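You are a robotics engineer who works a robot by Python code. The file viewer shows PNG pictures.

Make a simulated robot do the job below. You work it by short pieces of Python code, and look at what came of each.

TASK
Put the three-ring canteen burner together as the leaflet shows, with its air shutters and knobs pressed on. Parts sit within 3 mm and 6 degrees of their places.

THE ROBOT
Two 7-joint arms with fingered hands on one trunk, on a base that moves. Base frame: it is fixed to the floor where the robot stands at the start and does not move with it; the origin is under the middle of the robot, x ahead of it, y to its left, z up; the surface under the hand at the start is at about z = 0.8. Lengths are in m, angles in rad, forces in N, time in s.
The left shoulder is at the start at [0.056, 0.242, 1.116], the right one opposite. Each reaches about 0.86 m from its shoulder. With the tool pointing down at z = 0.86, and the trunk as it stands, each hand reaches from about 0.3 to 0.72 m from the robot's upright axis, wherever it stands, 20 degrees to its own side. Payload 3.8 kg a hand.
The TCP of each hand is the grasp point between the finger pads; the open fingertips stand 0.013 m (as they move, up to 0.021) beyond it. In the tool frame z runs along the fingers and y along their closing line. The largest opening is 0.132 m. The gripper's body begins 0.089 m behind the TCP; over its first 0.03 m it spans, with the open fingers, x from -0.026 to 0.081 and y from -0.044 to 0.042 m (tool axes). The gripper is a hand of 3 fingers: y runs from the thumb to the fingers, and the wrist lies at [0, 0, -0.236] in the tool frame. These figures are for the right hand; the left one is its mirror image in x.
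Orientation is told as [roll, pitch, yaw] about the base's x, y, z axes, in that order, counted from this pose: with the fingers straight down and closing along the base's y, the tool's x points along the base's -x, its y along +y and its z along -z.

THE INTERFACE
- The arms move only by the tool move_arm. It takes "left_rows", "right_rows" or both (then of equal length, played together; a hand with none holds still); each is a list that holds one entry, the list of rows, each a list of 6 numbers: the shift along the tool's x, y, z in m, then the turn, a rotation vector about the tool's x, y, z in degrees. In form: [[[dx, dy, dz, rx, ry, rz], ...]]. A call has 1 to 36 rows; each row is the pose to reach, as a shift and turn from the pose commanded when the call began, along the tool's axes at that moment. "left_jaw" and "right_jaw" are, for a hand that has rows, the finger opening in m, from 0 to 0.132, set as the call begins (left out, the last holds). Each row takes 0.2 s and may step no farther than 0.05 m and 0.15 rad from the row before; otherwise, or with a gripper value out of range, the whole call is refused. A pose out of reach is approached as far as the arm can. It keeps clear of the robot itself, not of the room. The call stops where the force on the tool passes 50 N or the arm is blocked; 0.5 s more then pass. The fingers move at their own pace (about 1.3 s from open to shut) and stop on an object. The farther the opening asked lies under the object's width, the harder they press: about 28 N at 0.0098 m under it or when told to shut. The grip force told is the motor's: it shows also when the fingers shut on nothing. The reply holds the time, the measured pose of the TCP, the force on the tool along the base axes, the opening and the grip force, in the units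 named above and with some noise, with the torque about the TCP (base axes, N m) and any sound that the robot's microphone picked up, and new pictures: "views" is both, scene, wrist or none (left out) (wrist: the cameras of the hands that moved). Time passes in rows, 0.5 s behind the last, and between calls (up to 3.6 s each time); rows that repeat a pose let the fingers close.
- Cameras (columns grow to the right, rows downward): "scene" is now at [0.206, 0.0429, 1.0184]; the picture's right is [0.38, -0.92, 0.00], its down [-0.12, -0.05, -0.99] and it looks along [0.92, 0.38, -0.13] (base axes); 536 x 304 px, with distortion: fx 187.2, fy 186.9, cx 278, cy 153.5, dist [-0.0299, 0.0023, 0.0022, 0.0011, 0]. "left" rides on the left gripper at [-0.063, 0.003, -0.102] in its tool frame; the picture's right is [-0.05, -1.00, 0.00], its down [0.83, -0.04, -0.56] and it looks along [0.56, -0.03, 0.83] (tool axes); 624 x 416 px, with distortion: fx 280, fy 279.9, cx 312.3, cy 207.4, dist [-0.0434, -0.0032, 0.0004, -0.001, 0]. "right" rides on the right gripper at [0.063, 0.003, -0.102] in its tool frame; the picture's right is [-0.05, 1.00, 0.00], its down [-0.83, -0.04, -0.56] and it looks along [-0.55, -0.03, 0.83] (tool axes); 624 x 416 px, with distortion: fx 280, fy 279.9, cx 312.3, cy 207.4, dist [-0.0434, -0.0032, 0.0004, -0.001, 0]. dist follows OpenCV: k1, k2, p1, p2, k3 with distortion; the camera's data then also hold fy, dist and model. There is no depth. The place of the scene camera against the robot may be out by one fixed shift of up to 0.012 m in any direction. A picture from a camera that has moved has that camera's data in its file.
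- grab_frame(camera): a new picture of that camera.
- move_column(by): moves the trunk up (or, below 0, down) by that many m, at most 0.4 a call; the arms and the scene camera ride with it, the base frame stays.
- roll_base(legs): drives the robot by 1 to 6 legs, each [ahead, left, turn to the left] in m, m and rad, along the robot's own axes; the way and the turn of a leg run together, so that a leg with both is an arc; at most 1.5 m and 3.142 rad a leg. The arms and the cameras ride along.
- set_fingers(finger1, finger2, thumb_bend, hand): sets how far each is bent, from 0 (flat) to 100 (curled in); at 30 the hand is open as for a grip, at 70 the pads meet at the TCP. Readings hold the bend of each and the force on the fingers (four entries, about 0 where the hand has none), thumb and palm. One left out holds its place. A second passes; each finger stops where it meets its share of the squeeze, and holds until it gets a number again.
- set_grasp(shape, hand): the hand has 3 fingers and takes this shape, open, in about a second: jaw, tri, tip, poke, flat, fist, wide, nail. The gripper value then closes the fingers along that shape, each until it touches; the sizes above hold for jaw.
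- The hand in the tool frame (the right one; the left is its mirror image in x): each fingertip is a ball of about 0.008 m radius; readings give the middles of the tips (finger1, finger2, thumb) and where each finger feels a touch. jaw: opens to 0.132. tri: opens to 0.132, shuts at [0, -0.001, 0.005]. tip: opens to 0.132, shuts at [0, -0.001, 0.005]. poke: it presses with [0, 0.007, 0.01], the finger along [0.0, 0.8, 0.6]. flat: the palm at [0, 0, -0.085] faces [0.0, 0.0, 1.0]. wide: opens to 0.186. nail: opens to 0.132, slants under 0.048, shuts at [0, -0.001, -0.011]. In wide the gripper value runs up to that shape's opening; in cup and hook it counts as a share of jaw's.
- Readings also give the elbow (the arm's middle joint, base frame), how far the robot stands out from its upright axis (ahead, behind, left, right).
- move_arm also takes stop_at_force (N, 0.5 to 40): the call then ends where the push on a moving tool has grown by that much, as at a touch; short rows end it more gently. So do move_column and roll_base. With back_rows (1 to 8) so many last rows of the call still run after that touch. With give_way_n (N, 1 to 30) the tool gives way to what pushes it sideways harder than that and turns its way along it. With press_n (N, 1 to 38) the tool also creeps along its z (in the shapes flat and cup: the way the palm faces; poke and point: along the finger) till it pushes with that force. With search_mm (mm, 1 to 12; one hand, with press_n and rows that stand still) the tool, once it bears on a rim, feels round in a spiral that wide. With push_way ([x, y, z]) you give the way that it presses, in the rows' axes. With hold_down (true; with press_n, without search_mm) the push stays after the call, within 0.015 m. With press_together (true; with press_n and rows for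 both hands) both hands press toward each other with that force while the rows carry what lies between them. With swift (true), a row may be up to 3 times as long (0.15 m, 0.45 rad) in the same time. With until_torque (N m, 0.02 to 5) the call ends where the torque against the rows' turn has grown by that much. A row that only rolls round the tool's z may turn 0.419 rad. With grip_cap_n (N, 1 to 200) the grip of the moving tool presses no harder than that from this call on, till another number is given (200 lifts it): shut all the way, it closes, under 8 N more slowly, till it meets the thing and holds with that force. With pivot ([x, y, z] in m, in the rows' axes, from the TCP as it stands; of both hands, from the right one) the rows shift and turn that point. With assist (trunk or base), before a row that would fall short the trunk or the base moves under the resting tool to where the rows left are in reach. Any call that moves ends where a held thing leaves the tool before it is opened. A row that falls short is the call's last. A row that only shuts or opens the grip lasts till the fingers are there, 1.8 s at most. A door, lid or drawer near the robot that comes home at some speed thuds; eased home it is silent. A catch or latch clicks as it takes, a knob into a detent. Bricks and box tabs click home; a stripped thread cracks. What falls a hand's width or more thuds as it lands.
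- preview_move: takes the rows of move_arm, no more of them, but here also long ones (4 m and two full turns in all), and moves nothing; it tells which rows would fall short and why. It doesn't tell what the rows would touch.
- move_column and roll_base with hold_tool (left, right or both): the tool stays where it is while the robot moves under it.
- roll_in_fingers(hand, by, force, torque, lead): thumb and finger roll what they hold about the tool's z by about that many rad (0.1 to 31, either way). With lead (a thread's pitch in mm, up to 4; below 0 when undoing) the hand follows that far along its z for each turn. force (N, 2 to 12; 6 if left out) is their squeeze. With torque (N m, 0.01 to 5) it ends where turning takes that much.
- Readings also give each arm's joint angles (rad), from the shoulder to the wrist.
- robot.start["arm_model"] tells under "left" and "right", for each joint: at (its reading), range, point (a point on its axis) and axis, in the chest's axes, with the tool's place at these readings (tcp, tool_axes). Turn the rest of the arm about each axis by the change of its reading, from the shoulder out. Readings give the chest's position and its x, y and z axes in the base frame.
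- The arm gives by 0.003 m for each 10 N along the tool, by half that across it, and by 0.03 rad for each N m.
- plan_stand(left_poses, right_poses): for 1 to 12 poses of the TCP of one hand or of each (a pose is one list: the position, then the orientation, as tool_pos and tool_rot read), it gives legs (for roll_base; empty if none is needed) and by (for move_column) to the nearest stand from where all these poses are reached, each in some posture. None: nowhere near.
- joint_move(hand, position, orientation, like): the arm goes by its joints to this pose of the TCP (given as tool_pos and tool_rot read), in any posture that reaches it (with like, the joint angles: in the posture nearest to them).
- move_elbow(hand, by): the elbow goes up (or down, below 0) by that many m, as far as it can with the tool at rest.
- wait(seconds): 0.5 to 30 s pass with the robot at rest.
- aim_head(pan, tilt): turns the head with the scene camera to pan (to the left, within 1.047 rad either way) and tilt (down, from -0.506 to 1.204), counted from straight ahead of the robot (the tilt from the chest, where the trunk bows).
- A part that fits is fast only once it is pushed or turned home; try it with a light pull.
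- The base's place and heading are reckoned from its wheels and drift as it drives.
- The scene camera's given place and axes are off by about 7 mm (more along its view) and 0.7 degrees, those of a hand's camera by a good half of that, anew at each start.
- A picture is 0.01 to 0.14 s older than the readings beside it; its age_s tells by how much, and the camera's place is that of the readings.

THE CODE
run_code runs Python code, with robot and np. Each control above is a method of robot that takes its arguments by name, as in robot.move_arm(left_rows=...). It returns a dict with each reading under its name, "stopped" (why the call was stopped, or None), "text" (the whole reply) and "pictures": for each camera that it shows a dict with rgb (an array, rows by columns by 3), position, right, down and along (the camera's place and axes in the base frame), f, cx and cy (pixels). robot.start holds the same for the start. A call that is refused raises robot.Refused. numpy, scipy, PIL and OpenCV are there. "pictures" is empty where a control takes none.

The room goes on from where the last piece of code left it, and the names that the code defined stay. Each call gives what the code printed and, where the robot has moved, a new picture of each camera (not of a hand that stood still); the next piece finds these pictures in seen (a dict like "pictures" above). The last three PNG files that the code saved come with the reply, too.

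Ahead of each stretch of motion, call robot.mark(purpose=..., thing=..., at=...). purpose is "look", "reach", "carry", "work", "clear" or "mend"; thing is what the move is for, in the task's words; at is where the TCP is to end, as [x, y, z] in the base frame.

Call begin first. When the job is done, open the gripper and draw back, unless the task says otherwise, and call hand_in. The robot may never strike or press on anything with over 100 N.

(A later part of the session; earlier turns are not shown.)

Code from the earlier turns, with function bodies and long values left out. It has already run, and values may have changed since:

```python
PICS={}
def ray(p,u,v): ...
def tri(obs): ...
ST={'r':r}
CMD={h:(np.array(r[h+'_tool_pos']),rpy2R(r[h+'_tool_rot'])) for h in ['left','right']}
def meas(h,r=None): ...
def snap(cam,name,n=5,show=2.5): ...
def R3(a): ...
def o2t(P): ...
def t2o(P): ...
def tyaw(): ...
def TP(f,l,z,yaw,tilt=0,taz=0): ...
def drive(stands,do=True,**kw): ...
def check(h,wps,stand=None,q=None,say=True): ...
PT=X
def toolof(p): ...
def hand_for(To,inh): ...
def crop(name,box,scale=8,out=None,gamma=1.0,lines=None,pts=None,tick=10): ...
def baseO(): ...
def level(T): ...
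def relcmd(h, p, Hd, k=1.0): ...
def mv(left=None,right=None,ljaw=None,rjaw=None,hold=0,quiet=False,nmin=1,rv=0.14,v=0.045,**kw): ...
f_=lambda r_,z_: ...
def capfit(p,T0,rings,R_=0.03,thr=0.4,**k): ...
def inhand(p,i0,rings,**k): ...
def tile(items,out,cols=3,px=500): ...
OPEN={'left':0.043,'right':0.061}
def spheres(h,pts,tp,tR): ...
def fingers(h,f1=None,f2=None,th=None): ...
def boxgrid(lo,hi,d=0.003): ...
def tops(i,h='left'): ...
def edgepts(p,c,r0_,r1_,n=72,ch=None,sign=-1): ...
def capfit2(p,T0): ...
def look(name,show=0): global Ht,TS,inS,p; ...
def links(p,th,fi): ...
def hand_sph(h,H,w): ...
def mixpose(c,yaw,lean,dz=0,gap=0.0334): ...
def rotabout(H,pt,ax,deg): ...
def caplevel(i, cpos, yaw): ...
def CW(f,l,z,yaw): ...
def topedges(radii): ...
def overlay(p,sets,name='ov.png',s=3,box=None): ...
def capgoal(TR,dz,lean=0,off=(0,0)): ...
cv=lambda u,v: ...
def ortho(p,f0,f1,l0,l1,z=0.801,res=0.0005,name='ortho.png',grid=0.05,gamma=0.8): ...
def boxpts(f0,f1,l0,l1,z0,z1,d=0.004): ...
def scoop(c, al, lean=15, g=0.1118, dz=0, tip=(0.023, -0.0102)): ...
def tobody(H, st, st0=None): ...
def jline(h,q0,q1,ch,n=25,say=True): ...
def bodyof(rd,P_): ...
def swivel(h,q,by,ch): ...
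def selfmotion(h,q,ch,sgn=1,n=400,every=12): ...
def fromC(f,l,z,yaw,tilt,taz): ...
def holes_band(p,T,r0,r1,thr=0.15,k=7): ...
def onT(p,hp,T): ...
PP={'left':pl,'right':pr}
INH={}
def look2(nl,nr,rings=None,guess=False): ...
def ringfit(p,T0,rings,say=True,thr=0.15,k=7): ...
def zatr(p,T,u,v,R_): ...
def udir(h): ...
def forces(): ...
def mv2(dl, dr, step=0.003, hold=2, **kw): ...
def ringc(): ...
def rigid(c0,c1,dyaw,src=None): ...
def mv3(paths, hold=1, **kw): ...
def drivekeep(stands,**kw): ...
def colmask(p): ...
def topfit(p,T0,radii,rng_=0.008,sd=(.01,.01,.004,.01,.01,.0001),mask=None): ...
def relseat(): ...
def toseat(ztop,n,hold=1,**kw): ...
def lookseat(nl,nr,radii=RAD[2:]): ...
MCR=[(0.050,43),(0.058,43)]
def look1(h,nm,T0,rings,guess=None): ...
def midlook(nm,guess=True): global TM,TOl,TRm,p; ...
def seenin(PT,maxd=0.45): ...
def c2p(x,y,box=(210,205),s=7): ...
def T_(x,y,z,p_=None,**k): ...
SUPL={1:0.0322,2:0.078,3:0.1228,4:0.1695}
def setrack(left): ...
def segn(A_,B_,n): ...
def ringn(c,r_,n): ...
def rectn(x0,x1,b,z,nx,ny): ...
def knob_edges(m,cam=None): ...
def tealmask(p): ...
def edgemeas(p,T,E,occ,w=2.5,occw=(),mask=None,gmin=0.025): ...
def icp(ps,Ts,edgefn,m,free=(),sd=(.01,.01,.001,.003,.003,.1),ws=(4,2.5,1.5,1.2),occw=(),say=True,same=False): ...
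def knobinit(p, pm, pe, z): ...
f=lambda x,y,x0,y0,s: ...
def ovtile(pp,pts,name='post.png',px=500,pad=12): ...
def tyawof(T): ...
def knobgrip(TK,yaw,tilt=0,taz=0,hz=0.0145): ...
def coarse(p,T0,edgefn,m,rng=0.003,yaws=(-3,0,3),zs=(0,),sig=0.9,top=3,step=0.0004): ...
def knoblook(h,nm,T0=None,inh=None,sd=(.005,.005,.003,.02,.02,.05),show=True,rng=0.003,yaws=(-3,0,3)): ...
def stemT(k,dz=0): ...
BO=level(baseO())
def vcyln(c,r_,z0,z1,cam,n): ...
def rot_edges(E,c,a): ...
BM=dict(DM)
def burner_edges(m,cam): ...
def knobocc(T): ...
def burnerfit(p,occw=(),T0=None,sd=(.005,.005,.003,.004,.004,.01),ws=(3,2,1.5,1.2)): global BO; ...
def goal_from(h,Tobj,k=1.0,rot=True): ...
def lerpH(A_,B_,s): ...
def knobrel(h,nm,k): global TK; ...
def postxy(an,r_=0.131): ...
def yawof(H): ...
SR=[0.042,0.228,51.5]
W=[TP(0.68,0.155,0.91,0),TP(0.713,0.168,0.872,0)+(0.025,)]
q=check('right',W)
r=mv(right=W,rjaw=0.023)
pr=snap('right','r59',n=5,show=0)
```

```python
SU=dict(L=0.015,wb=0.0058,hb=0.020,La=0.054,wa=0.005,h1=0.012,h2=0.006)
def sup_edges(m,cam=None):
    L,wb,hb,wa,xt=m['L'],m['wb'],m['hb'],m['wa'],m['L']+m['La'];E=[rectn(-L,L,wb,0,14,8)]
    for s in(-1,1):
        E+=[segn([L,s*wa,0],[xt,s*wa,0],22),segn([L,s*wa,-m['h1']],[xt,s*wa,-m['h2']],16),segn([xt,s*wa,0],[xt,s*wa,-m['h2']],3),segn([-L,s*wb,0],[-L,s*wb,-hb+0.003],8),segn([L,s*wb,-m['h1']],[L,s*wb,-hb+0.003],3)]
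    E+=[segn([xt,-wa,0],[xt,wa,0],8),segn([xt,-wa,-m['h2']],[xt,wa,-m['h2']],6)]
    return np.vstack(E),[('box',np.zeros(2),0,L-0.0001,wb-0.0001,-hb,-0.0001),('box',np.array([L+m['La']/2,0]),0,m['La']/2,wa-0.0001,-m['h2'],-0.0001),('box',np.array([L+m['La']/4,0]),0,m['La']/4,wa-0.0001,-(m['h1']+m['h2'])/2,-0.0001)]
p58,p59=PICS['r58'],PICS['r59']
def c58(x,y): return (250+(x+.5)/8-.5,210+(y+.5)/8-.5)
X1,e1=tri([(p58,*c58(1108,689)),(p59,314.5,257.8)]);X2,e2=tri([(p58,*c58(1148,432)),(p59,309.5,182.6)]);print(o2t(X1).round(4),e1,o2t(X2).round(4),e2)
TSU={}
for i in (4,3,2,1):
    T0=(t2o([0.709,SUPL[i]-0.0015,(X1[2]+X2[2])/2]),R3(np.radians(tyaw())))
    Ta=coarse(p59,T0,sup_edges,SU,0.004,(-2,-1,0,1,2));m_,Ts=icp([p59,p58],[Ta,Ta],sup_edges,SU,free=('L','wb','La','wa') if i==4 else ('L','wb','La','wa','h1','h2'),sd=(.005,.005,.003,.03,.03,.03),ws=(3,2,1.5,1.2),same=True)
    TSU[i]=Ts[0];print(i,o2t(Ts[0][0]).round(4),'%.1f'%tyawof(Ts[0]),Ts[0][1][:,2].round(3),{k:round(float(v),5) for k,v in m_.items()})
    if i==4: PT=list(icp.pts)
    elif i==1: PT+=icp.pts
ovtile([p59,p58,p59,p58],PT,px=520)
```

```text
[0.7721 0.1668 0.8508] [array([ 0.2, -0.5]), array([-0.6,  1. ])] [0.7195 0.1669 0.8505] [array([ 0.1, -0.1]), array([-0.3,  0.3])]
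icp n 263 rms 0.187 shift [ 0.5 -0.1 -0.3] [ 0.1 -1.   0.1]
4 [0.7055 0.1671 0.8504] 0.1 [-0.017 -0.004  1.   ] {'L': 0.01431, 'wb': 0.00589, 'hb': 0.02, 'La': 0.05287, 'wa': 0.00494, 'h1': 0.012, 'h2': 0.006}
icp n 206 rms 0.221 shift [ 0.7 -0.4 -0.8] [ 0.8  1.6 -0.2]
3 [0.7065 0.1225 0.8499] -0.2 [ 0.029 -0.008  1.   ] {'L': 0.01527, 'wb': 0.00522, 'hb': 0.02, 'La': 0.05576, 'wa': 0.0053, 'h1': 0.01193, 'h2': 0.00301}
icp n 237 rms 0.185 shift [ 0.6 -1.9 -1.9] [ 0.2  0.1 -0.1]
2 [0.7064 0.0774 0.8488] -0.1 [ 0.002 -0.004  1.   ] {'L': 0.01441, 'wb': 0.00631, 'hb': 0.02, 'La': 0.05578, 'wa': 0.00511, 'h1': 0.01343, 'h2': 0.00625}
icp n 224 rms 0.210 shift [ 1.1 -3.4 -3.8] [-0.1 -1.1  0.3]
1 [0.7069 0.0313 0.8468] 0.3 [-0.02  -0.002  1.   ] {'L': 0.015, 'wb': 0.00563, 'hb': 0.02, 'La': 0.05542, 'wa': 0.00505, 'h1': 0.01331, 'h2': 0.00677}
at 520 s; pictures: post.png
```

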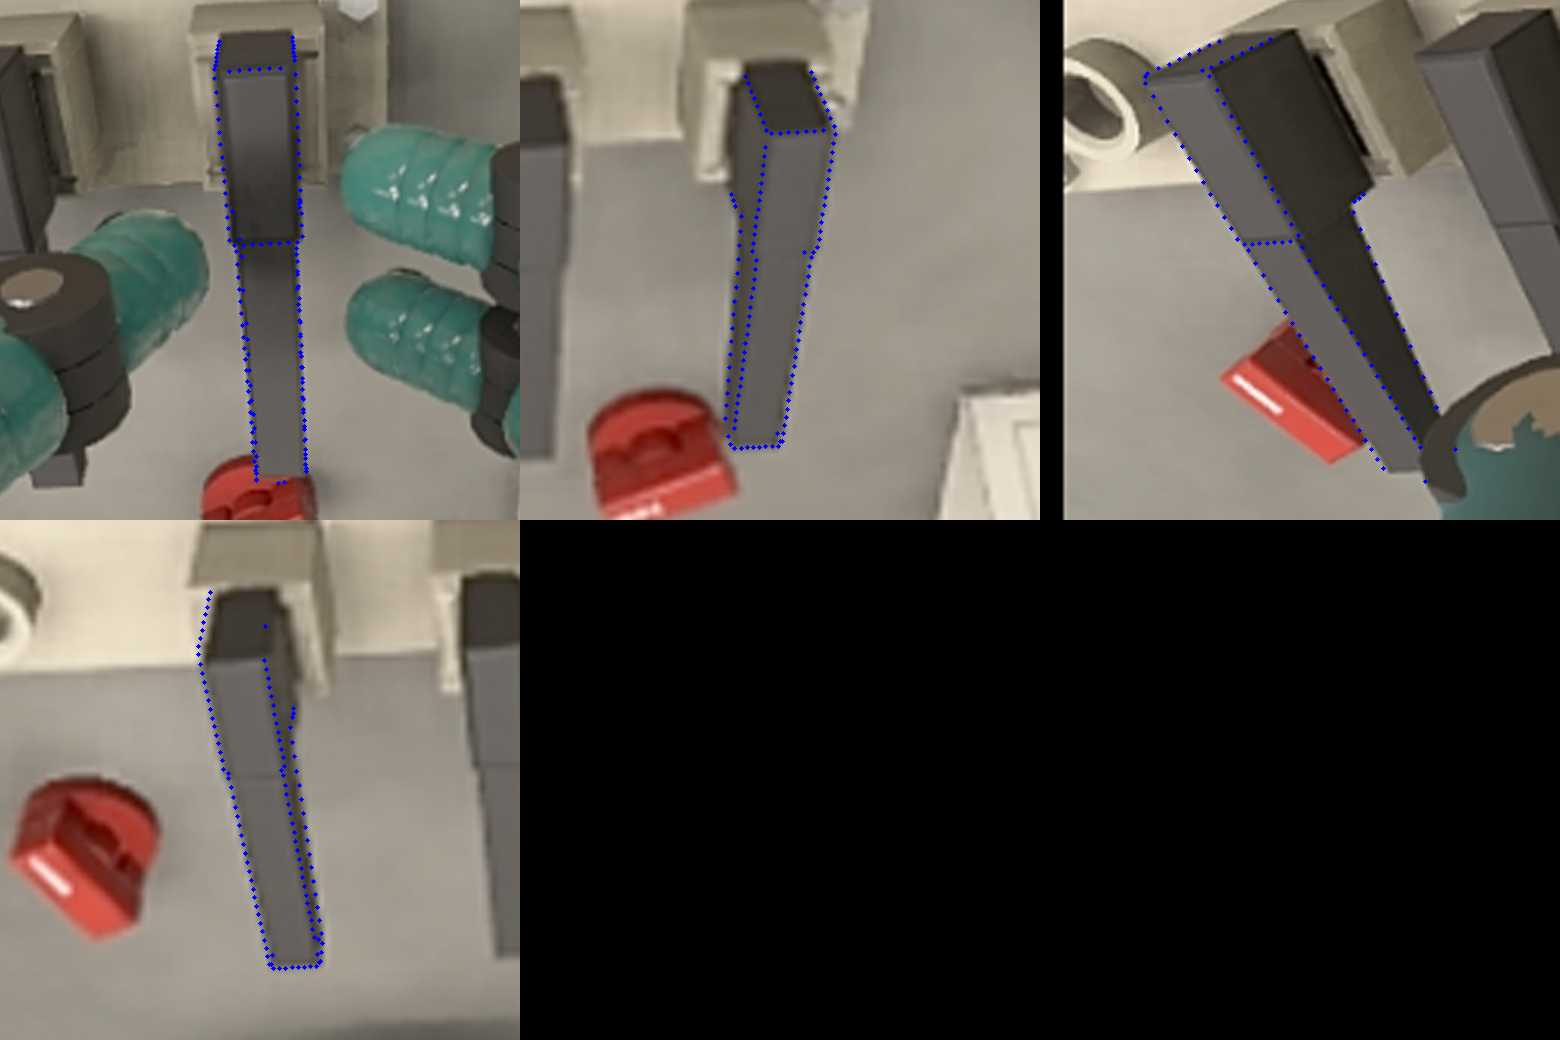

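```python
SU.update(L=0.0143,wb=0.0059,La=0.0531,wa=0.005,h1=0.013,h2=0.0065)
def suplook(h,nm,T0=None,inh=None,sd=(.005,.005,.002,.02,.02,.03),show=True,rng=0.003,yaws=(-2,-1,0,1,2),zs=(0,)):
    p_=snap(h,nm,n=3,show=0) if isinstance(nm,str) else nm;H=toolof(p_);PP[h]=p_
    if inh is not None:T0=(H[0]+H[1]@inh[0],H[1]@inh[1])
    T0=coarse(p_,T0,sup_edges,SU,rng,yaws,zs,step=0.0005)
    T_=icp([p_],[T0],sup_edges,SU,sd=sd,ws=(2.5,1.5,1.2,1.2))[1][0];INH[h]=(H[1].T@(T_[0]-H[0]),H[1].T@T_[1])
    print('support',o2t(T_[0]).round(4),'yaw %.1f'%tyawof(T_),'up(own axes)',(level(T_)[1].T@T_[1][:,2]).round(3)[:2],'tips',((np.array(ST['r'][h+'_fingertips'])-INH[h][0])@INH[h][1]).round(4).tolist())
    if show: ovtile([p_],icp.pts,px=600,pad=20)
    return T_
def supgrip(T_,flip=False):
    T_=level(T_);R_=TP(0,0,0,tyawof(T_)+(180 if flip else 0))[1];return (T_[0]+T_[1]@[0.008,0,-0.007]-R_@[0,-0.0007,0.0045],R_)
TU=suplook('right',p59,level(TSU[4]),show=False,sd=(.005,.005,.001,.01,.01,.03))
Gc=relcmd('right',p59,supgrip(TU),k=0.5);c=CMD['right']
r=mv3({'right':[lerpH(c,Gc,s) for s in (0.4,0.72,0.92,1)]},hold=0)
TU=suplook('right','r60',TU,sd=(.005,.005,.0015,.01,.01,.03))
```

```text
icp n 146 rms 0.191 shift [ 0.  -0.  -0.2] [ 0.2  0.2 -0. ]
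support [0.7055 0.1671 0.8501] yaw 0.1 up(own axes) [ 0.003 -0.004] tips [[-0.0043, 0.0196, 0.0169], [0.0195, 0.0203, 0.017], [0.0069, -0.0177, 0.0195]]
t 521.5 stopped None
  right [0.7141 0.1688 0.8492] [ 0.3 -0.2 10.9] err [0.0002 0.0018 0.0016] ff [0.0, 0.0, 0.1, 0.1, 0.1, 0.0] elb [ 0.538 -0.031  1.224]
icp n 140 rms 0.194 shift [ 0.3 -0.1 -0.3] [ 0.1 -0.3 -0.2]
support [0.7058 0.1679 0.8498] yaw -0.1 up(own axes) [-0.002 -0.006] tips [[-0.006, 0.0212, -0.0055], [0.0179, 0.022, -0.0054], [0.0062, -0.0179, -0.0048]]
at 521 s; pictures: scene, right, post.png
```

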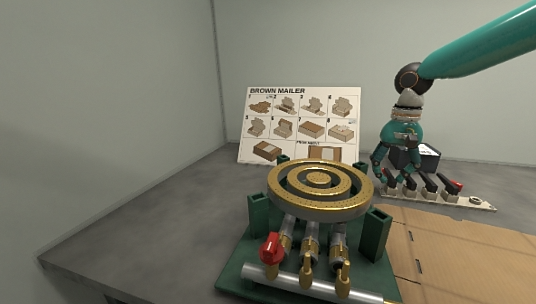

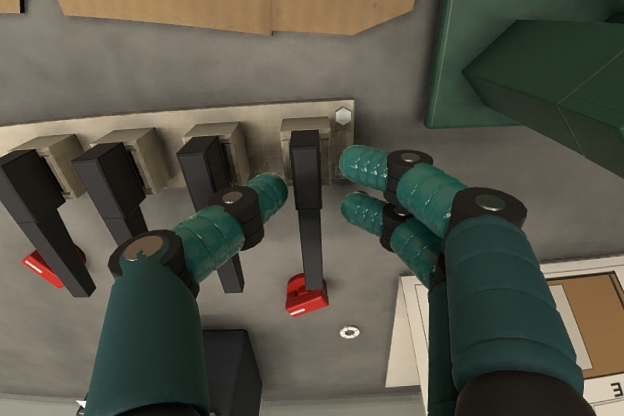

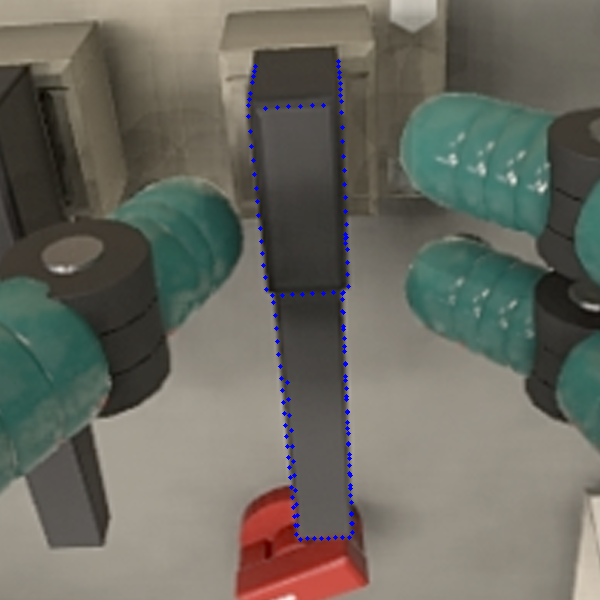

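```python
def supclose(an):
    global TU
    tp=(np.array(ST['r']['right_fingertips'])-INH['right'][0])@INH['right'][1];mid=(tp[:2].mean(0)+tp[2])/2
    d=level(TU)[1]@(np.array([0.008,0,-0.007])-mid)*0.85;c=CMD['right']
    r=mv3({'right':[(c[0]+d,c[1])]},hold=3,right_jaw=0.0,grip_cap_n=20);print(r['right_width'],r['right_grip_force'],r['right_wrist_force'])
    robot.mark(purpose='carry',thing='pan support',at=list(map(float,t2o([*postxy(an),0.914]))))
    c=CMD['right'];r=mv3({'right':[(c[0]+[0,0,z],c[1]) for z in (0.002,0.006,0.012,0.02,0.03)]},hold=0,stop_at_force=12)
    print(r['right_width'],r['right_grip_force'],r.get('right_touch'),r['right_wrist_force'])
supclose(45)
TU=suplook('right','r61',inh=INH['right'],sd=(.005,.005,.003,.05,.05,.05),zs=(-0.002,0,0.002));print(INH['right'][0].round(4),INH['right'][1].round(3))
ps=snap('scene','s17',n=5,show=0);crop('s17',(370,140,450,205),scale=12,out='post2',gamma=0.6)
```

```text
t 522.7 stopped None
  right [0.7154 0.1663 0.8468] [ 0.3 -0.2 10.9] err [0.0001 0.0008 0.0008] ff [7.2, 7.9, 0.1, 0.1, 15.2, 0.1] elb [ 0.537 -0.032  1.221]
0.0079 19.8 [0.0, -0.1, 0.4]
t 524.4 stopped None
  right [0.7158 0.1648 0.8748] [ 0.3 -0.3 10.9] err [ 0.0007 -0.0006 -0.0012] ff [8.7, 9.1, 0.0, 0.0, 17.7, 0.0] elb [ 0.532 -0.039  1.236]
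0.0077 20.2 [[0.0121, 0.0064, 0.0041], [-0.0112, 0.0049, 0.0051], [0.0009, -0.0065, 0.0037]] [0.5, 0.1, -1.2]
icp n 119 rms 0.192 shift [ 0.1  0.6 -0.1] [-2.2 -0.5 -0.8]
support [0.7061 0.1673 0.8781] yaw -0.9 up(own axes) [-0.011  0.033] tips [[-0.0038, 0.0119, -0.007], [0.0208, 0.0109, -0.0076], [0.0087, -0.0127, -0.0065]]
[ 0.0086  0.0006 -0.0023] [[-1.    -0.016  0.006]
 [-0.016  0.999  0.039]
 [-0.006  0.039 -0.999]]
at 524 s; pictures: scene, right, post.png, post2.png
```

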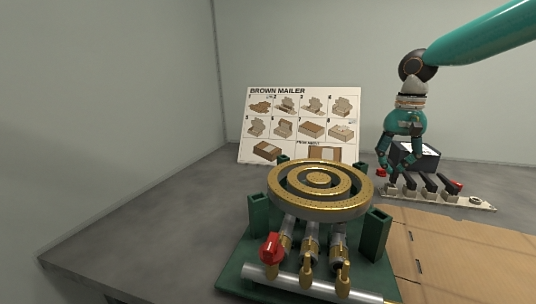

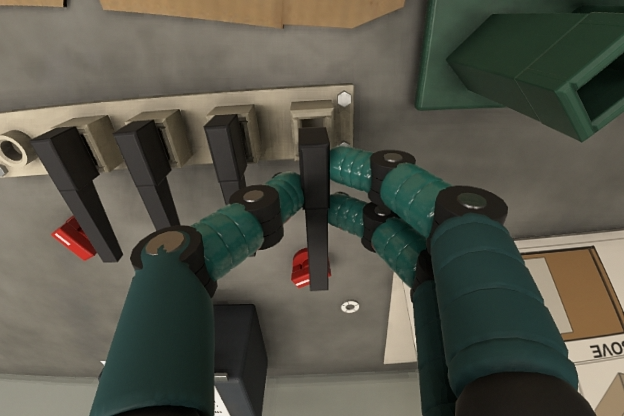

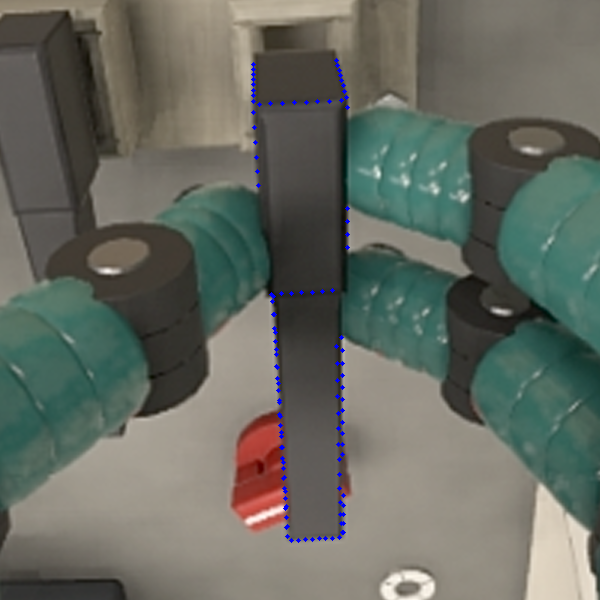

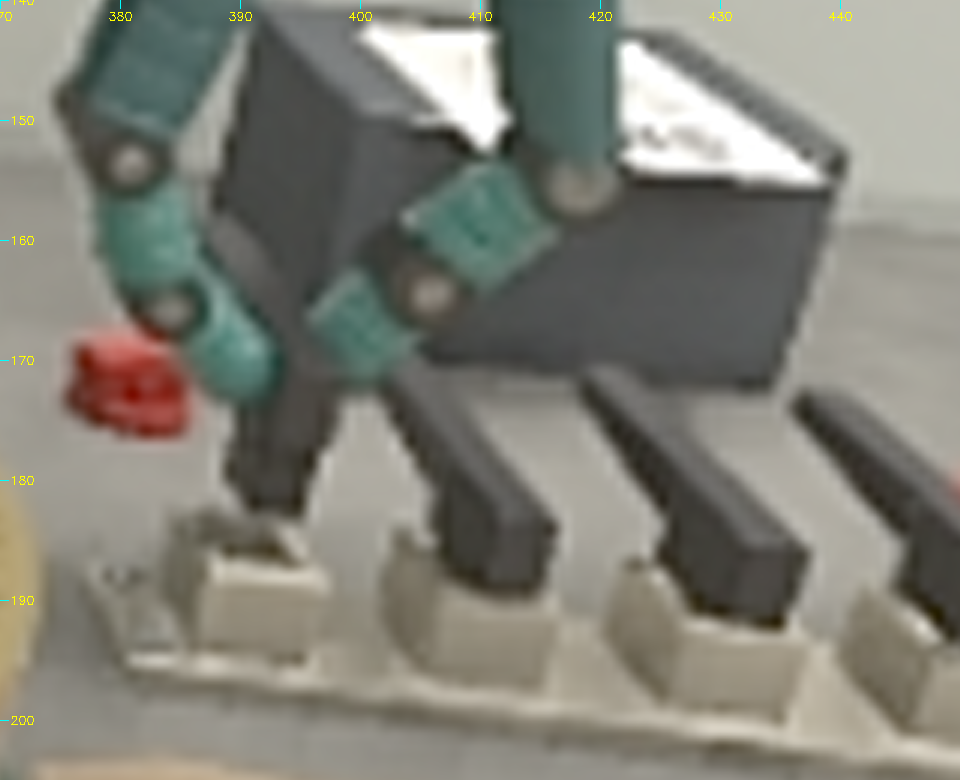

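```python
def postT(an,dz=0):
    a=np.radians(an);return (BO[0]+BO[1]@[BM['Rp']*np.cos(a),BM['Rp']*np.sin(a),BM['hp']+SU['hb']+dz],BO[1]@R3(a+np.pi))
def supocc(T): return [('cap',T[0]+T[1]@[-0.008,0,-0.006],T[0]+T[1]@[0.064,0,-0.005],0.0095),('cap',T[0]+T[1]@[-0.007,0,-0.006],T[0]+T[1]@[-0.006,0,-0.031],0.0105),('cap',T[0]+T[1]@[0.007,0,-0.006],T[0]+T[1]@[0.006,0,-0.031],0.0105)]
def SW(f,l,z,yaw): return hand_for((t2o([f,l,z]),R3(np.radians(yaw+tyaw()))),INH['right'])
BO=(t2o([0.573,0.35,0.8165]),R3(np.radians(tyaw())));OPEN['right']=0.01;setrack([1,2,3])
Hh=hand_for(postT(45,0.028),INH['right'])
W=[SW(0.70,0.175,0.93,-5),SW(0.69,0.24,0.965,-35),SW(0.675,0.39,0.965,-110),(Hh[0]+[0,0,0.012],Hh[1]),Hh+(0.02,)]
check('right',W)
r=mv(right=W)
def suprel(nm,an,show=False,first=False):
    global TU
    TU=suplook('right',nm,inh=INH['right'],sd=(.002,.002,.0015,.03,.02,.02),show=False,rng=0.001,yaws=(-1,0,1));pts=icp.pts
    if first: burnerfit(PP['right'],supocc(TU),ws=(7,5,3,2,1.5,1.2),sd=(.006,.006,.003,.004,.004,.02))
    else: burnerfit(PP['right'],supocc(TU),sd=(.003,.003,.002,.004,.004,.01))
    S=postT(an);peg=TU[0]+TU[1]@[0,0,-0.035]
    print('>> top in seat frame',(S[1].T@(TU[0]-S[0])).round(4),'peg end',(S[1].T@(peg-S[0]))[:2].round(4),'tilt',(S[1].T@TU[1][:,2]).round(3)[:2],'yaw %.1f'%((tyawof(TU)-tyawof(S)+180)%360-180))
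    if show: overlay(PP['right'],[(icp.pts[0],(255,0,0)),(pts[0],(0,0,255))],s=3,box=(60,0,560,400))
suprel('r62',45,show=True,first=True)
```

```text
right err max 0.0000/0.000 end 0.0000 q [ 1.45  1.08 -1.31  1.23  1.62 -1.48  2.11] elbowT [0.557 0.164 1.206] {'mleaf': (0.107, 'f-0'), 'knobA': (0.105, 'f-0'), 'rack': (0.036, 'th0')}
t 528.8 stopped: None | base [-0.0081, 0.2376, 1.087] chest [-0.0196, 0.2216, 1.1842]
right pos [0.5562, 0.5667, 0.9446] rot [   2.4    0.9 -122.8] F [0.0, -0.9, -2.4] M [0.02, -0.01, 0.01] w 0.0077 g 19.9 q [1.471, 1.091, -1.361, 1.25, 1.639, -1.457, 2.122] elb [0.5091, 0.2733, 1.2132]
  >> right_touch: [[0.0125, 0.0066, 0.004], [-0.0112, 0.0048, 0.005], [-0.0003, -0.0066, 0.004]]
  >> right joints allow a turn about the tool's z of: [0.873, -5.061]
  T [0.6604 0.4412 0.9446] err [-0.002   0.0012  0.0023] elbowT [0.558 0.162 1.213] ff [8.5, 9.1, 0.1, 0.0, 17.7, 0.1]
icp n 110 rms 0.215 shift [-0.2  0.   0.2] [ 0.8 -0.2  0. ]
support [0.6645 0.4451 0.9472] yaw -134.6 up(own axes) [ 0.007 -0.017] tips [[-0.0031, 0.0118, -0.0074], [0.0215, 0.0108, -0.0081], [0.0094, -0.0129, -0.0066]]
icp n 229 rms 0.223 shift [ 0.1 -0.6 -0.7] [-0.3 -0.2 -0.1]
burner [0.5731 0.3494 0.8158] -0.12 [-0.0051  0.0047  1.    ]
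>> top in seat frame [ 0.0028 -0.0024  0.0314] peg end [ 0.0025 -0.0021] tilt [ 0.009 -0.01 ] yaw 0.6
at 529 s; pictures: scene, right, ov.png
```

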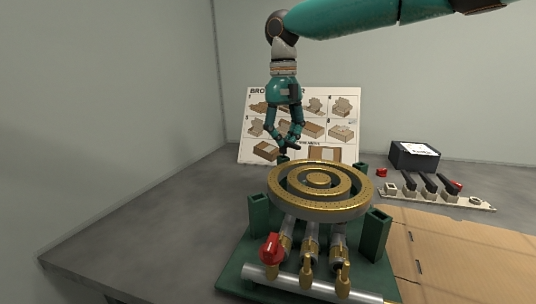

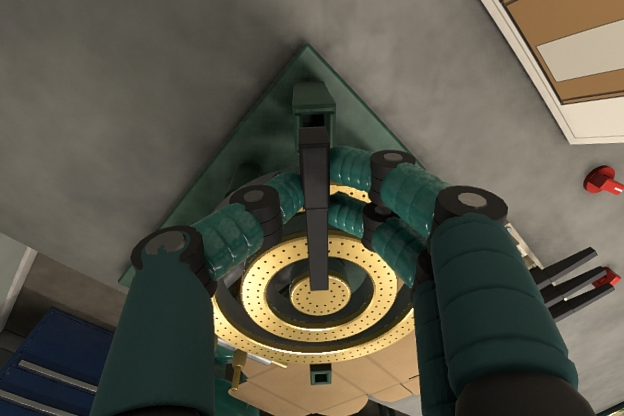

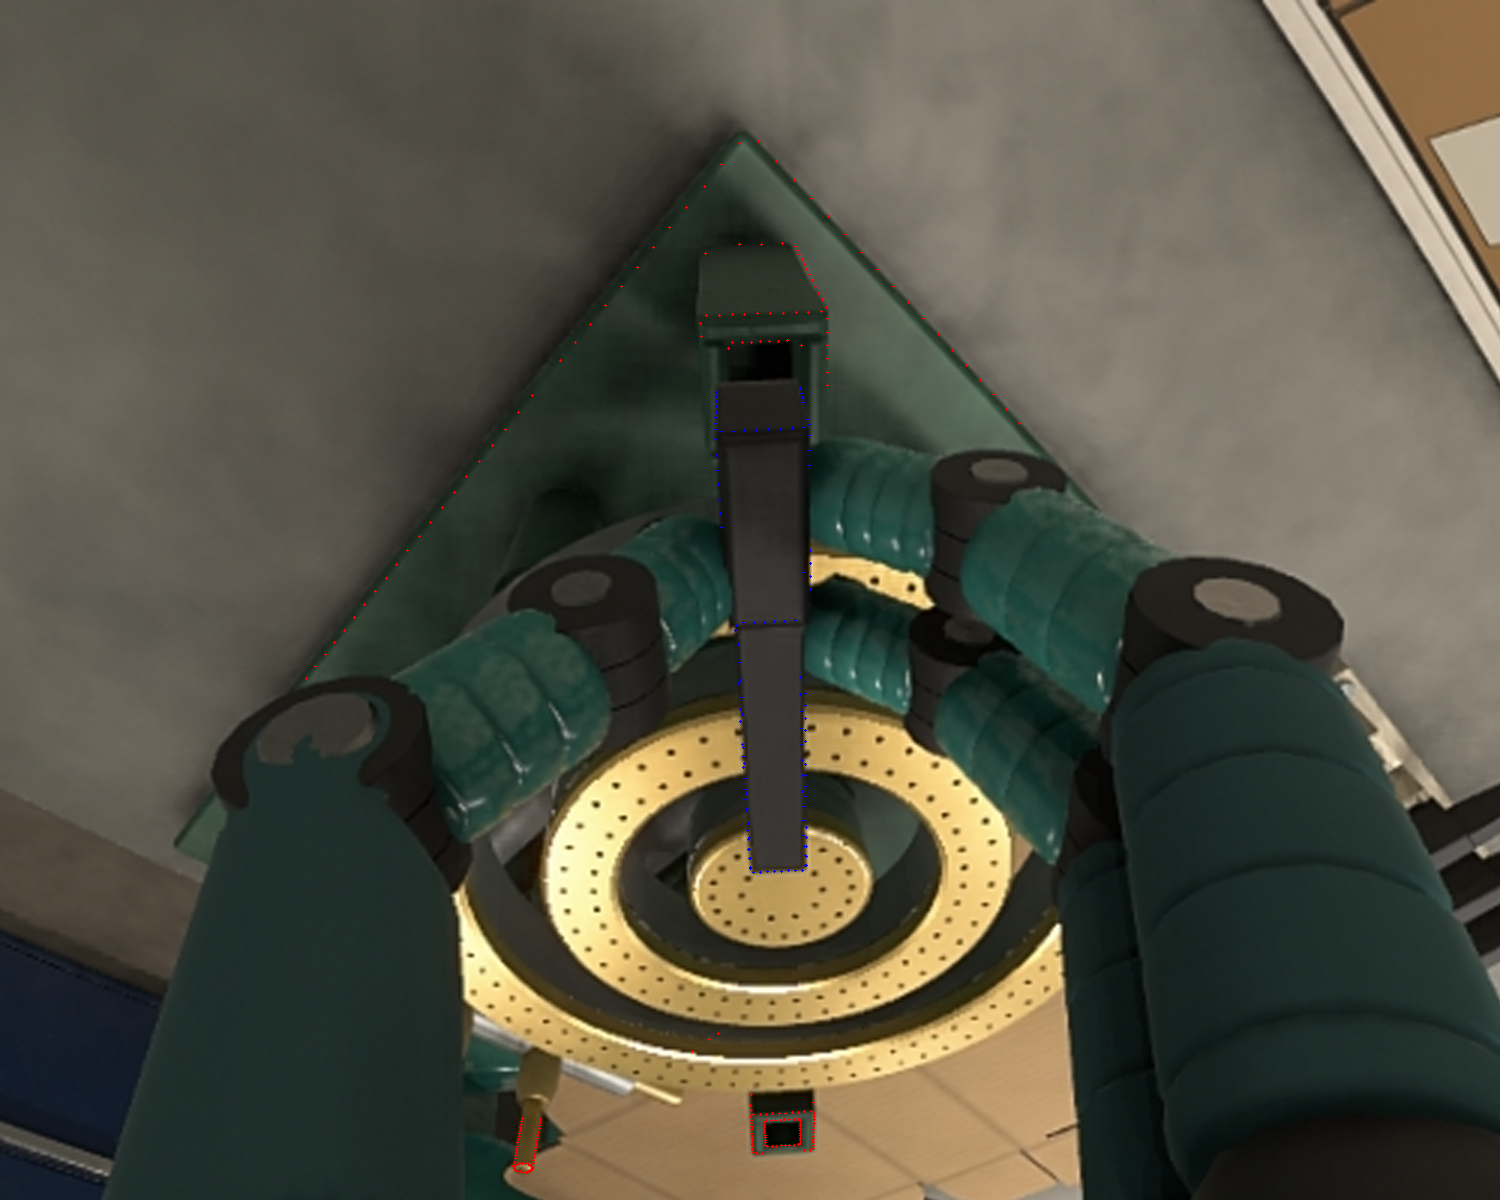

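```python
G=goal_from('right',postT(45,0.019));c=CMD['right']
r=mv3({'right':[lerpH(c,G,s) for s in (0.5,0.85,1)]},hold=1)
suprel('r63',45)
```

```text
t 530.2 stopped None
  right [0.6632 0.4409 0.932 ] [   1.5    0.6 -123.2] err [-0.0027  0.0005  0.002 ] ff [8.8, 9.1, 0.1, 0.0, 18.0, 0.0] elb [0.557 0.162 1.205]
icp n 110 rms 0.234 shift [-0.3 -0.1  0.8] [-1.  -0.   0.2]
support [0.6698 0.4453 0.9344] yaw -134.9 up(own axes) [0.001 0.014] tips [[-0.0028, 0.0121, -0.0079], [0.0218, 0.011, -0.0087], [0.0096, -0.0126, -0.0076]]
icp n 212 rms 0.219 shift [-0.  -0.5 -0.3] [-0.5 -0.1  0. ]
burner [0.5731 0.3489 0.8155] -0.11 [-0.0032  0.0075  1.    ]
>> top in seat frame [-0.001   0.0007  0.0192] peg end [-0.0012  0.    ] tilt [0.005 0.021] yaw 0.2
at 530 s; pictures: scene, right
```

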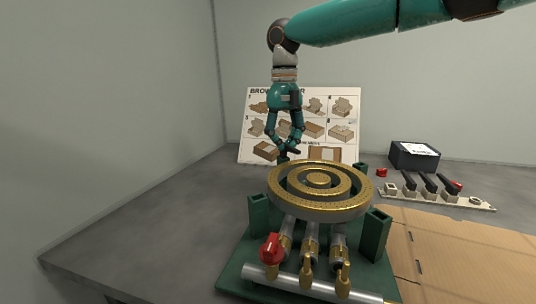

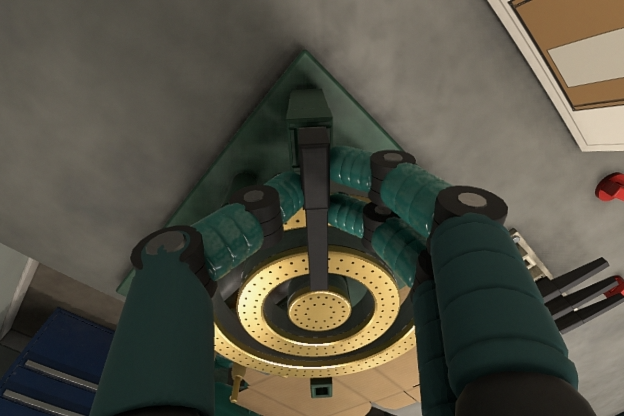

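```python
def supinsert(an,nm,k=0.8):
    S=postT(an);pe=S[1].T@(TU[0]+TU[1]@[0,0,-0.025]-S[0]);dz=(S[1].T@(TU[0]-S[0]))[2];d=-S[1]@[pe[0],pe[1],0]*k;c=CMD['right']
    r=mv(right=[(c[0]+d+[0,0,-0.0015],c[1],0.0015),(c[0]+d+[0,0,-dz-0.008],c[1],0.004)],stop_at_force=6)
    suprel(nm,an);return r
r=supinsert(45,'r64')
```

```text
!! resync right short of the last row by [-0.002   0.0003  0.0147]
t 532.5 stopped: stopped in row 9 (right hand): the force on the tool changed by as much as was asked; the commanded pose now lies on the row's line, as far along as the tool got | base [-0.008, 0.2376, 1.087] chest [-0.0198, 0.2213, 1.1841]
right pos [0.559, 0.5661, 0.9175] rot [   1.3    0.2 -123.2] F [0.4, -0.1, -1.5] M [0.02, -0.01, 0.0] w 0.0079 g 19.9 q [1.422, 1.063, -1.353, 1.201, 1.632, -1.422, 2.098] elb [0.5073, 0.2774, 1.1959]
  >> right_touch: [[0.0117, 0.007, 0.0029], [-0.0114, 0.0045, 0.0055], [0.0, -0.0054, 0.0041]]
  >> right joints allow a turn about the tool's z of: [0.873, -5.061]
  >> stopped in row 9 (right hand): the force on the tool changed by as much as was asked; the commanded pose now lies on the row's line, as far along as the tool got
  T [0.663  0.44   0.9175] err [0. 0. 0.] elbowT [0.557 0.167 1.196] ff [9.5, 9.4, 0.0, 0.0, 18.7, 0.0]
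icp n 118 rms 0.207 shift [-0.1  0.1  0.3] [0.4 0.6 0.2]
support [0.6685 0.444  0.921 ] yaw -134.8 up(own axes) [0.007 0.009] tips [[-0.0022, 0.0111, -0.0067], [0.0221, 0.0107, -0.0089], [0.0097, -0.0109, -0.0083]]
icp n 190 rms 0.216 shift [-0.2 -0.8  0. ] [-0.3 -0.1 -0.1]
burner [0.5729 0.3481 0.8156] -0.18 [-0.0029  0.0048  1.    ]
>> top in seat frame [-0.0002 -0.0001  0.0055] peg end [-0.0005 -0.0006] tilt [0.009 0.015] yaw 0.4
at 532 s; pictures: scene, right
```

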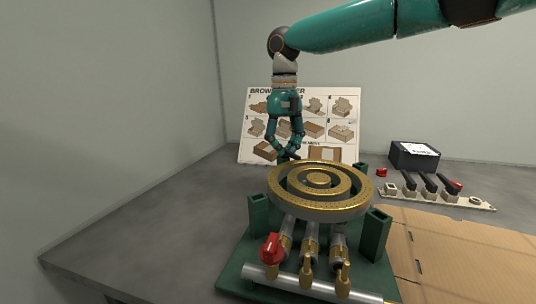

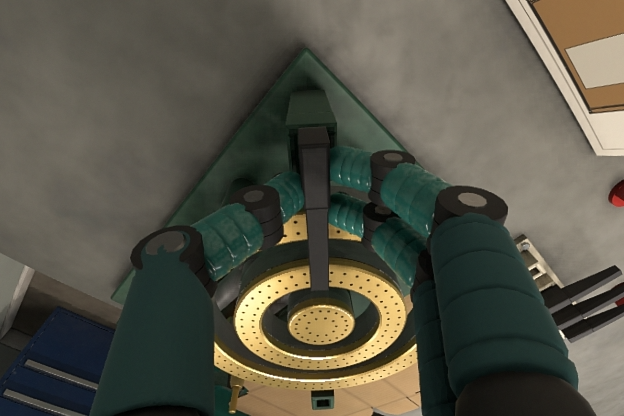

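```python
def zonx(p,T,u,v,x):
    d=T[1].T@ray(p,u,v);o=T[1].T@(p['position']-T[0]);return (o+d*(x-o[0])/d[0]).round(4)
p=PP['right'];q_=dict(p);q_['rgb']=np.clip(p['rgb']*3.5,0,255)
crop(q_,(275,80,350,180),scale=10,out='post',gamma=1)
for v in (126,127,128,129): print(v,zonx(p,TU,314,v,-SU['L']))
ps=snap('scene','s18',n=8,show=0);crop('s18',(262,128,312,178),scale=18,out='post2',gamma=0.5)
H61=toolof(PICS['r61'])
```

```text
126 [-0.0143  0.0011 -0.02  ]
127 [-0.0143  0.0011 -0.0186]
128 [-0.0143  0.001  -0.0173]
129 [-0.0143  0.0009 -0.016 ]
at 532 s; pictures: post.png, post2.png
```

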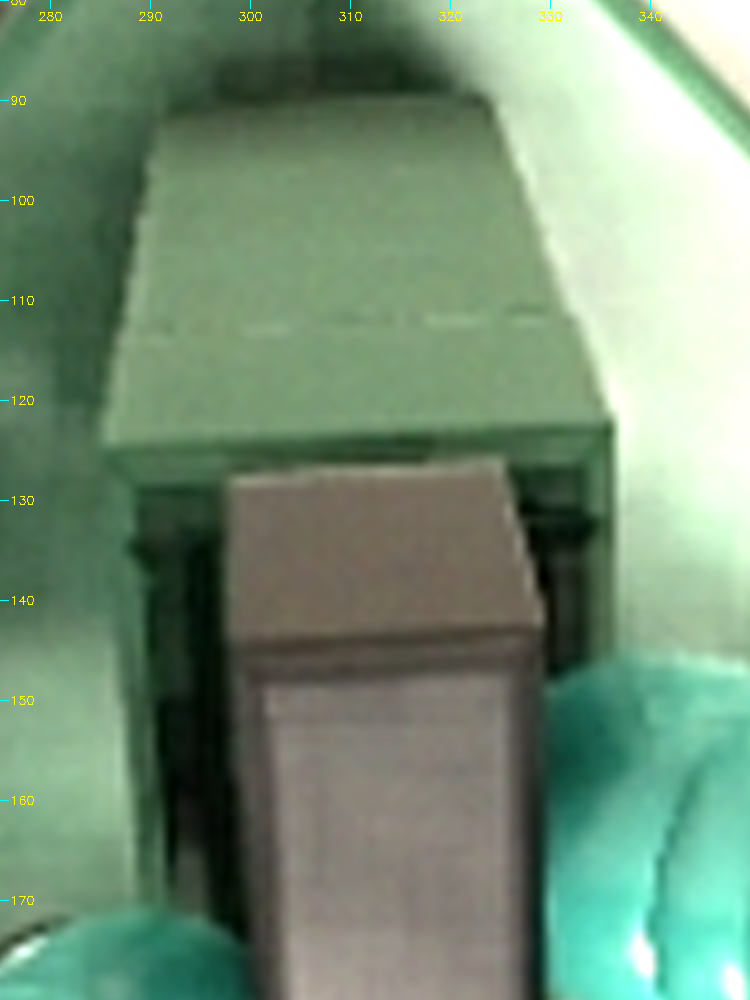

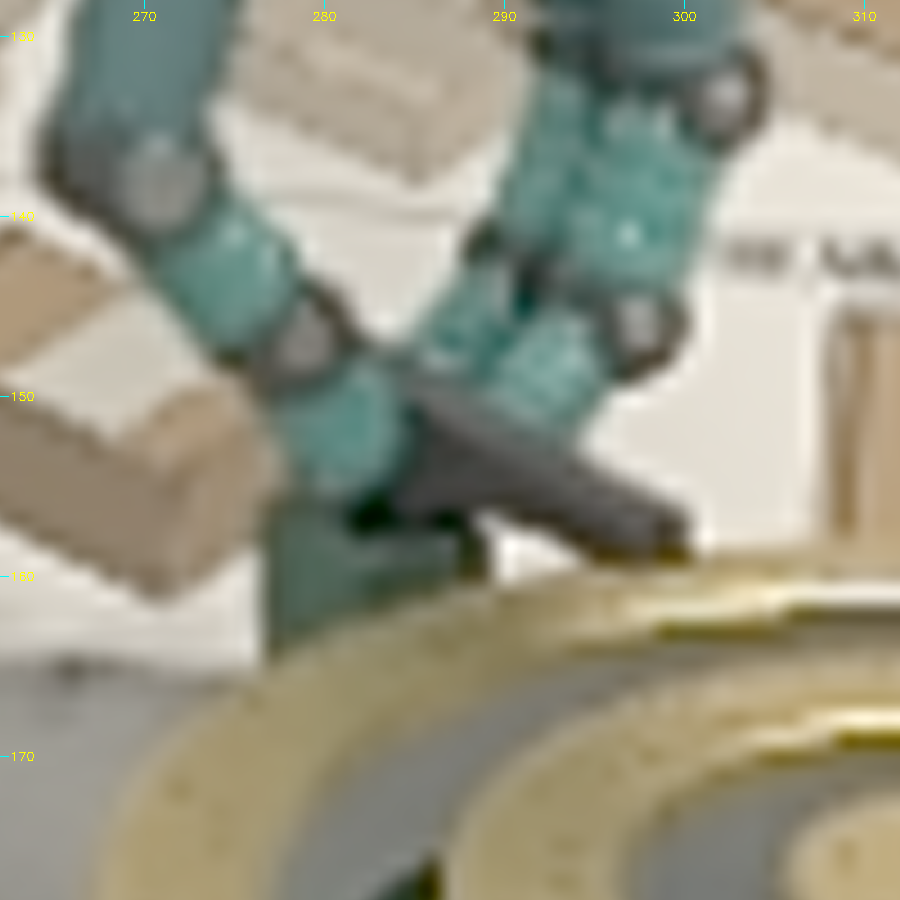

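```python
S=postT(45,-SU['hb'])
print('post: seam',zonx(p,S,310,112.5,-BM['Lp']/2),'rim',zonx(p,S,310,123.3,-BM['Lp']/2),'foot',zonx(p,S,308,90,-BM['Lp']/2))
for k,box in (('r61',(275,80,365,170)),('r59',(20,100,190,200))):
    crop(k,box,scale=10 if k=='r61' else 8,out='post' if k=='r61' else 'post2',gamma=0.7)
```

```text
post: seam [-0.0143 -0.0006 -0.0185] rim [-0.0143 -0.001   0.    ] foot [-0.0143 -0.0009 -0.0779]
at 532 s; pictures: post.png, post2.png
```

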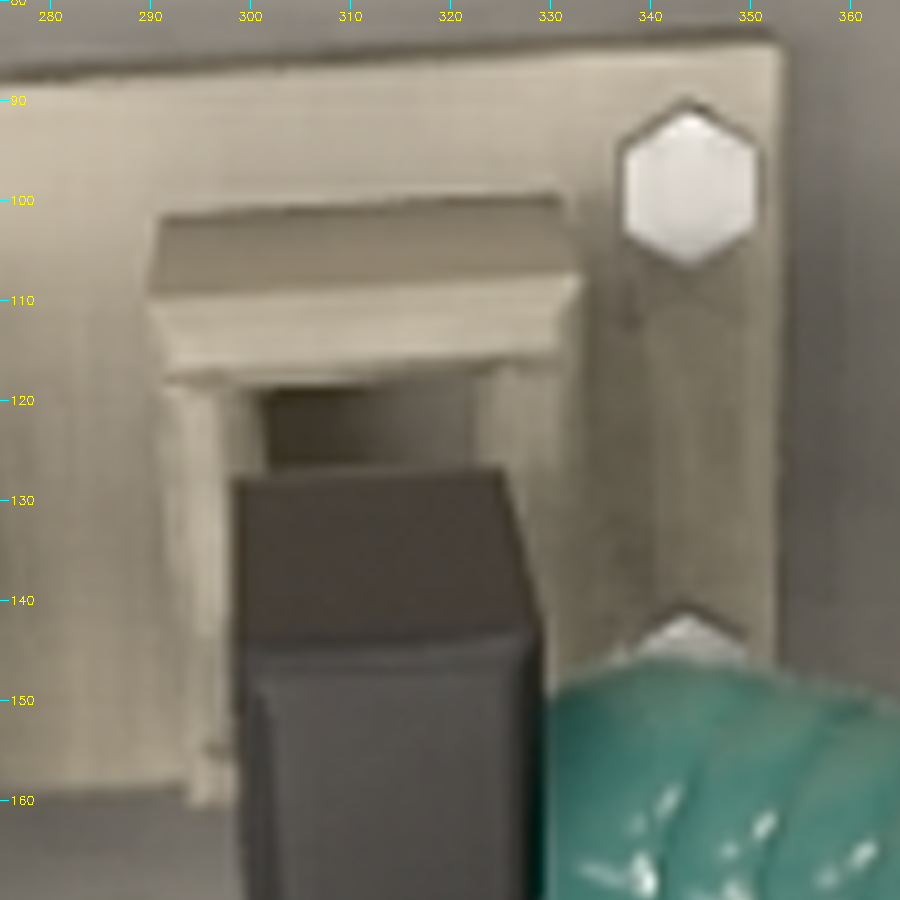

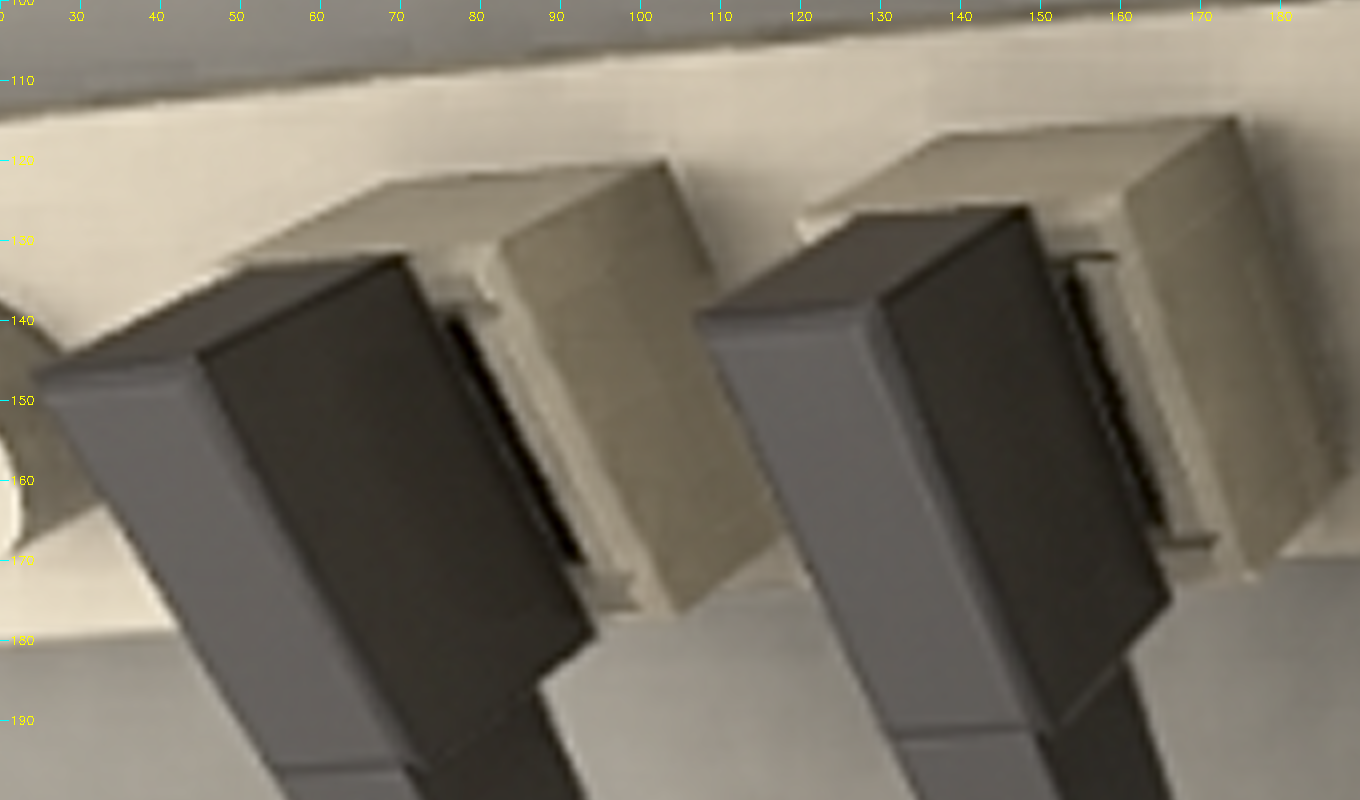

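```python
for i,pts in ((1,dict(blocktop=(44.5,144.3),blockfoot=(70.5,132),rim=(82.5,130.5),sockfoot=(103.3,120))),(2,dict(blocktop=(130,137.3),blockfoot=(148,126),rim=(160.3,124.3),sockfoot=(174.3,114.5)))):
    T_=icp([p59],[level((np.r_[TSU[i][0][:2],0.8495],TSU[i][1]))],sup_edges,SU,sd=(.003,.003,.0015,.01,.01,.02),ws=(4,3,2,1.5,1.2),say=False)[1][0]
    def zony(u,v,y):
        d=T_[1].T@ray(p59,u,v);o=T_[1].T@(p59['position']-T_[0]);return (o+d*(y-o[1])/d[1]).round(4)
    print(i,o2t(T_[0]).round(4),{k:zony(*v,SU['wb'] if 'block' in k else BM['Wp']/2).tolist() for k,v in pts.items()})
```

```text
1 [0.7055 0.0345 0.85  ] {'blocktop': [-0.0145, 0.0059, -0.0007], 'blockfoot': [-0.0143, 0.0059, -0.0189], 'rim': [-0.014, 0.0112, -0.021], 'sockfoot': [-0.014, 0.0112, -0.0397]}
2 [0.7061 0.0783 0.8494] {'blocktop': [-0.0151, 0.0059, -0.0006], 'blockfoot': [-0.0149, 0.0059, -0.018], 'rim': [-0.0146, 0.0112, -0.0206], 'sockfoot': [-0.0148, 0.0112, -0.0389]}
at 532 s; pictures: none, as the robot has not moved
```

```python
SU['hb']=0.0208
c=CMD['right'];r=mv3({'right':[(c[0]+[0,0,-z],c[1]) for z in (0.003,0.0055,0.0075)]},hold=2);print(r['right_mean force'],r['right_moment'])
suprel('r65',45)
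```

```text
t 533.6 stopped None
  right [0.6634 0.4409 0.915 ] [   1.7    0.6 -123.4] err [0.0002 0.0009 0.005 ] ff [9.0, 9.4, 0.1, 0.1, 18.2, 0.1] elb [0.556 0.169 1.197]
[-0.01, -0.55, 0.03] [-0.03, 0.02, -0.02]
icp n 118 rms 0.196 shift [-0.3 -0.1  0.4] [ 0.1  0.2 -0.2]
support [0.6693 0.4472 0.9192] yaw -135.0 up(own axes) [0.015 0.005] tips [[-0.0019, 0.0112, -0.0071], [0.0221, 0.0099, -0.0092], [0.0105, -0.0121, -0.0086]]
icp n 149 rms 0.209 shift [0.4 1.5 1.4] [-0.1 -0.1 -0. ]
burner [0.5732 0.3496 0.8169] -0.20 [-0.0016  0.0018  1.    ]
>> top in seat frame [-0.0018 -0.0013  0.0013] peg end [-0.0024 -0.0016] tilt [0.015 0.007] yaw 0.2
at 534 s; pictures: scene, right
```

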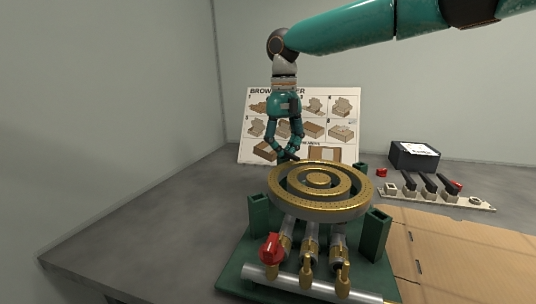

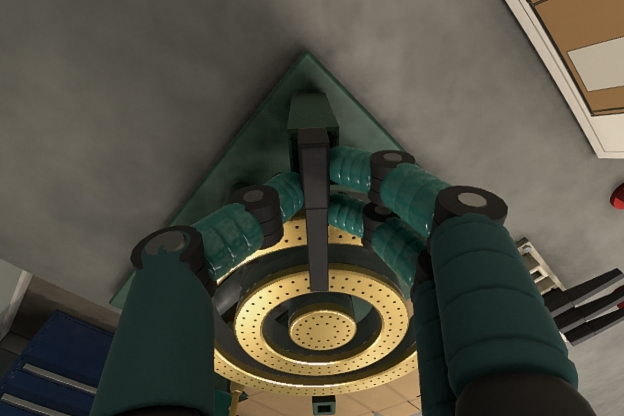

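```python
inh0=INH['right']
for k in ('r62','r63','r64','r65'):
    p_=PICS[k];H=toolof(p_);Tm=ringfit(p_,(t2o([0.573,0.349,0.8975]),np.eye(3)),MCR,say=False)
    Tu=(H[0]+H[1]@inh0[0],H[1]@inh0[1]);a=np.radians(45+tyaw());v=Tu[0]-Tm[0]
    print(k,len(ringfit.hp),o2t(Tm[0]).round(4),Tm[1][:,2].round(4),'radial,tang,z',(R3(-a)@v).round(4),'H',o2t(H[0]).round(4))
q_=dict(PICS['r65']);q_['rgb']=np.clip(q_['rgb']*3.5,0,255);crop(q_,(275,80,350,180),scale=8,out='post',gamma=1)
```

```text
r62 83 [0.5725 0.3486 0.8976] [ 9.e-04 -4.e-04  1.e+00] radial,tang,z [0.134  0.0034 0.0511] H [0.6577 0.4388 0.9445]
r63 83 [0.5725 0.3482 0.8973] [0.0023 0.0028 1.    ] radial,tang,z [ 1.379e-01 -1.000e-04  3.790e-02] H [0.6628 0.4388 0.9309]
r64 83 [0.5722 0.3473 0.8974] [-1.0e-04  1.7e-03  1.0e+00] radial,tang,z [0.1368 0.0004 0.024 ] H [0.6613 0.4374 0.9173]
r65 84 [0.573  0.3489 0.8984] [0.0018 0.0032 1.    ] radial,tang,z [0.1376 0.0014 0.0207] H [0.662  0.4403 0.915 ]
at 534 s; pictures: post.png
```

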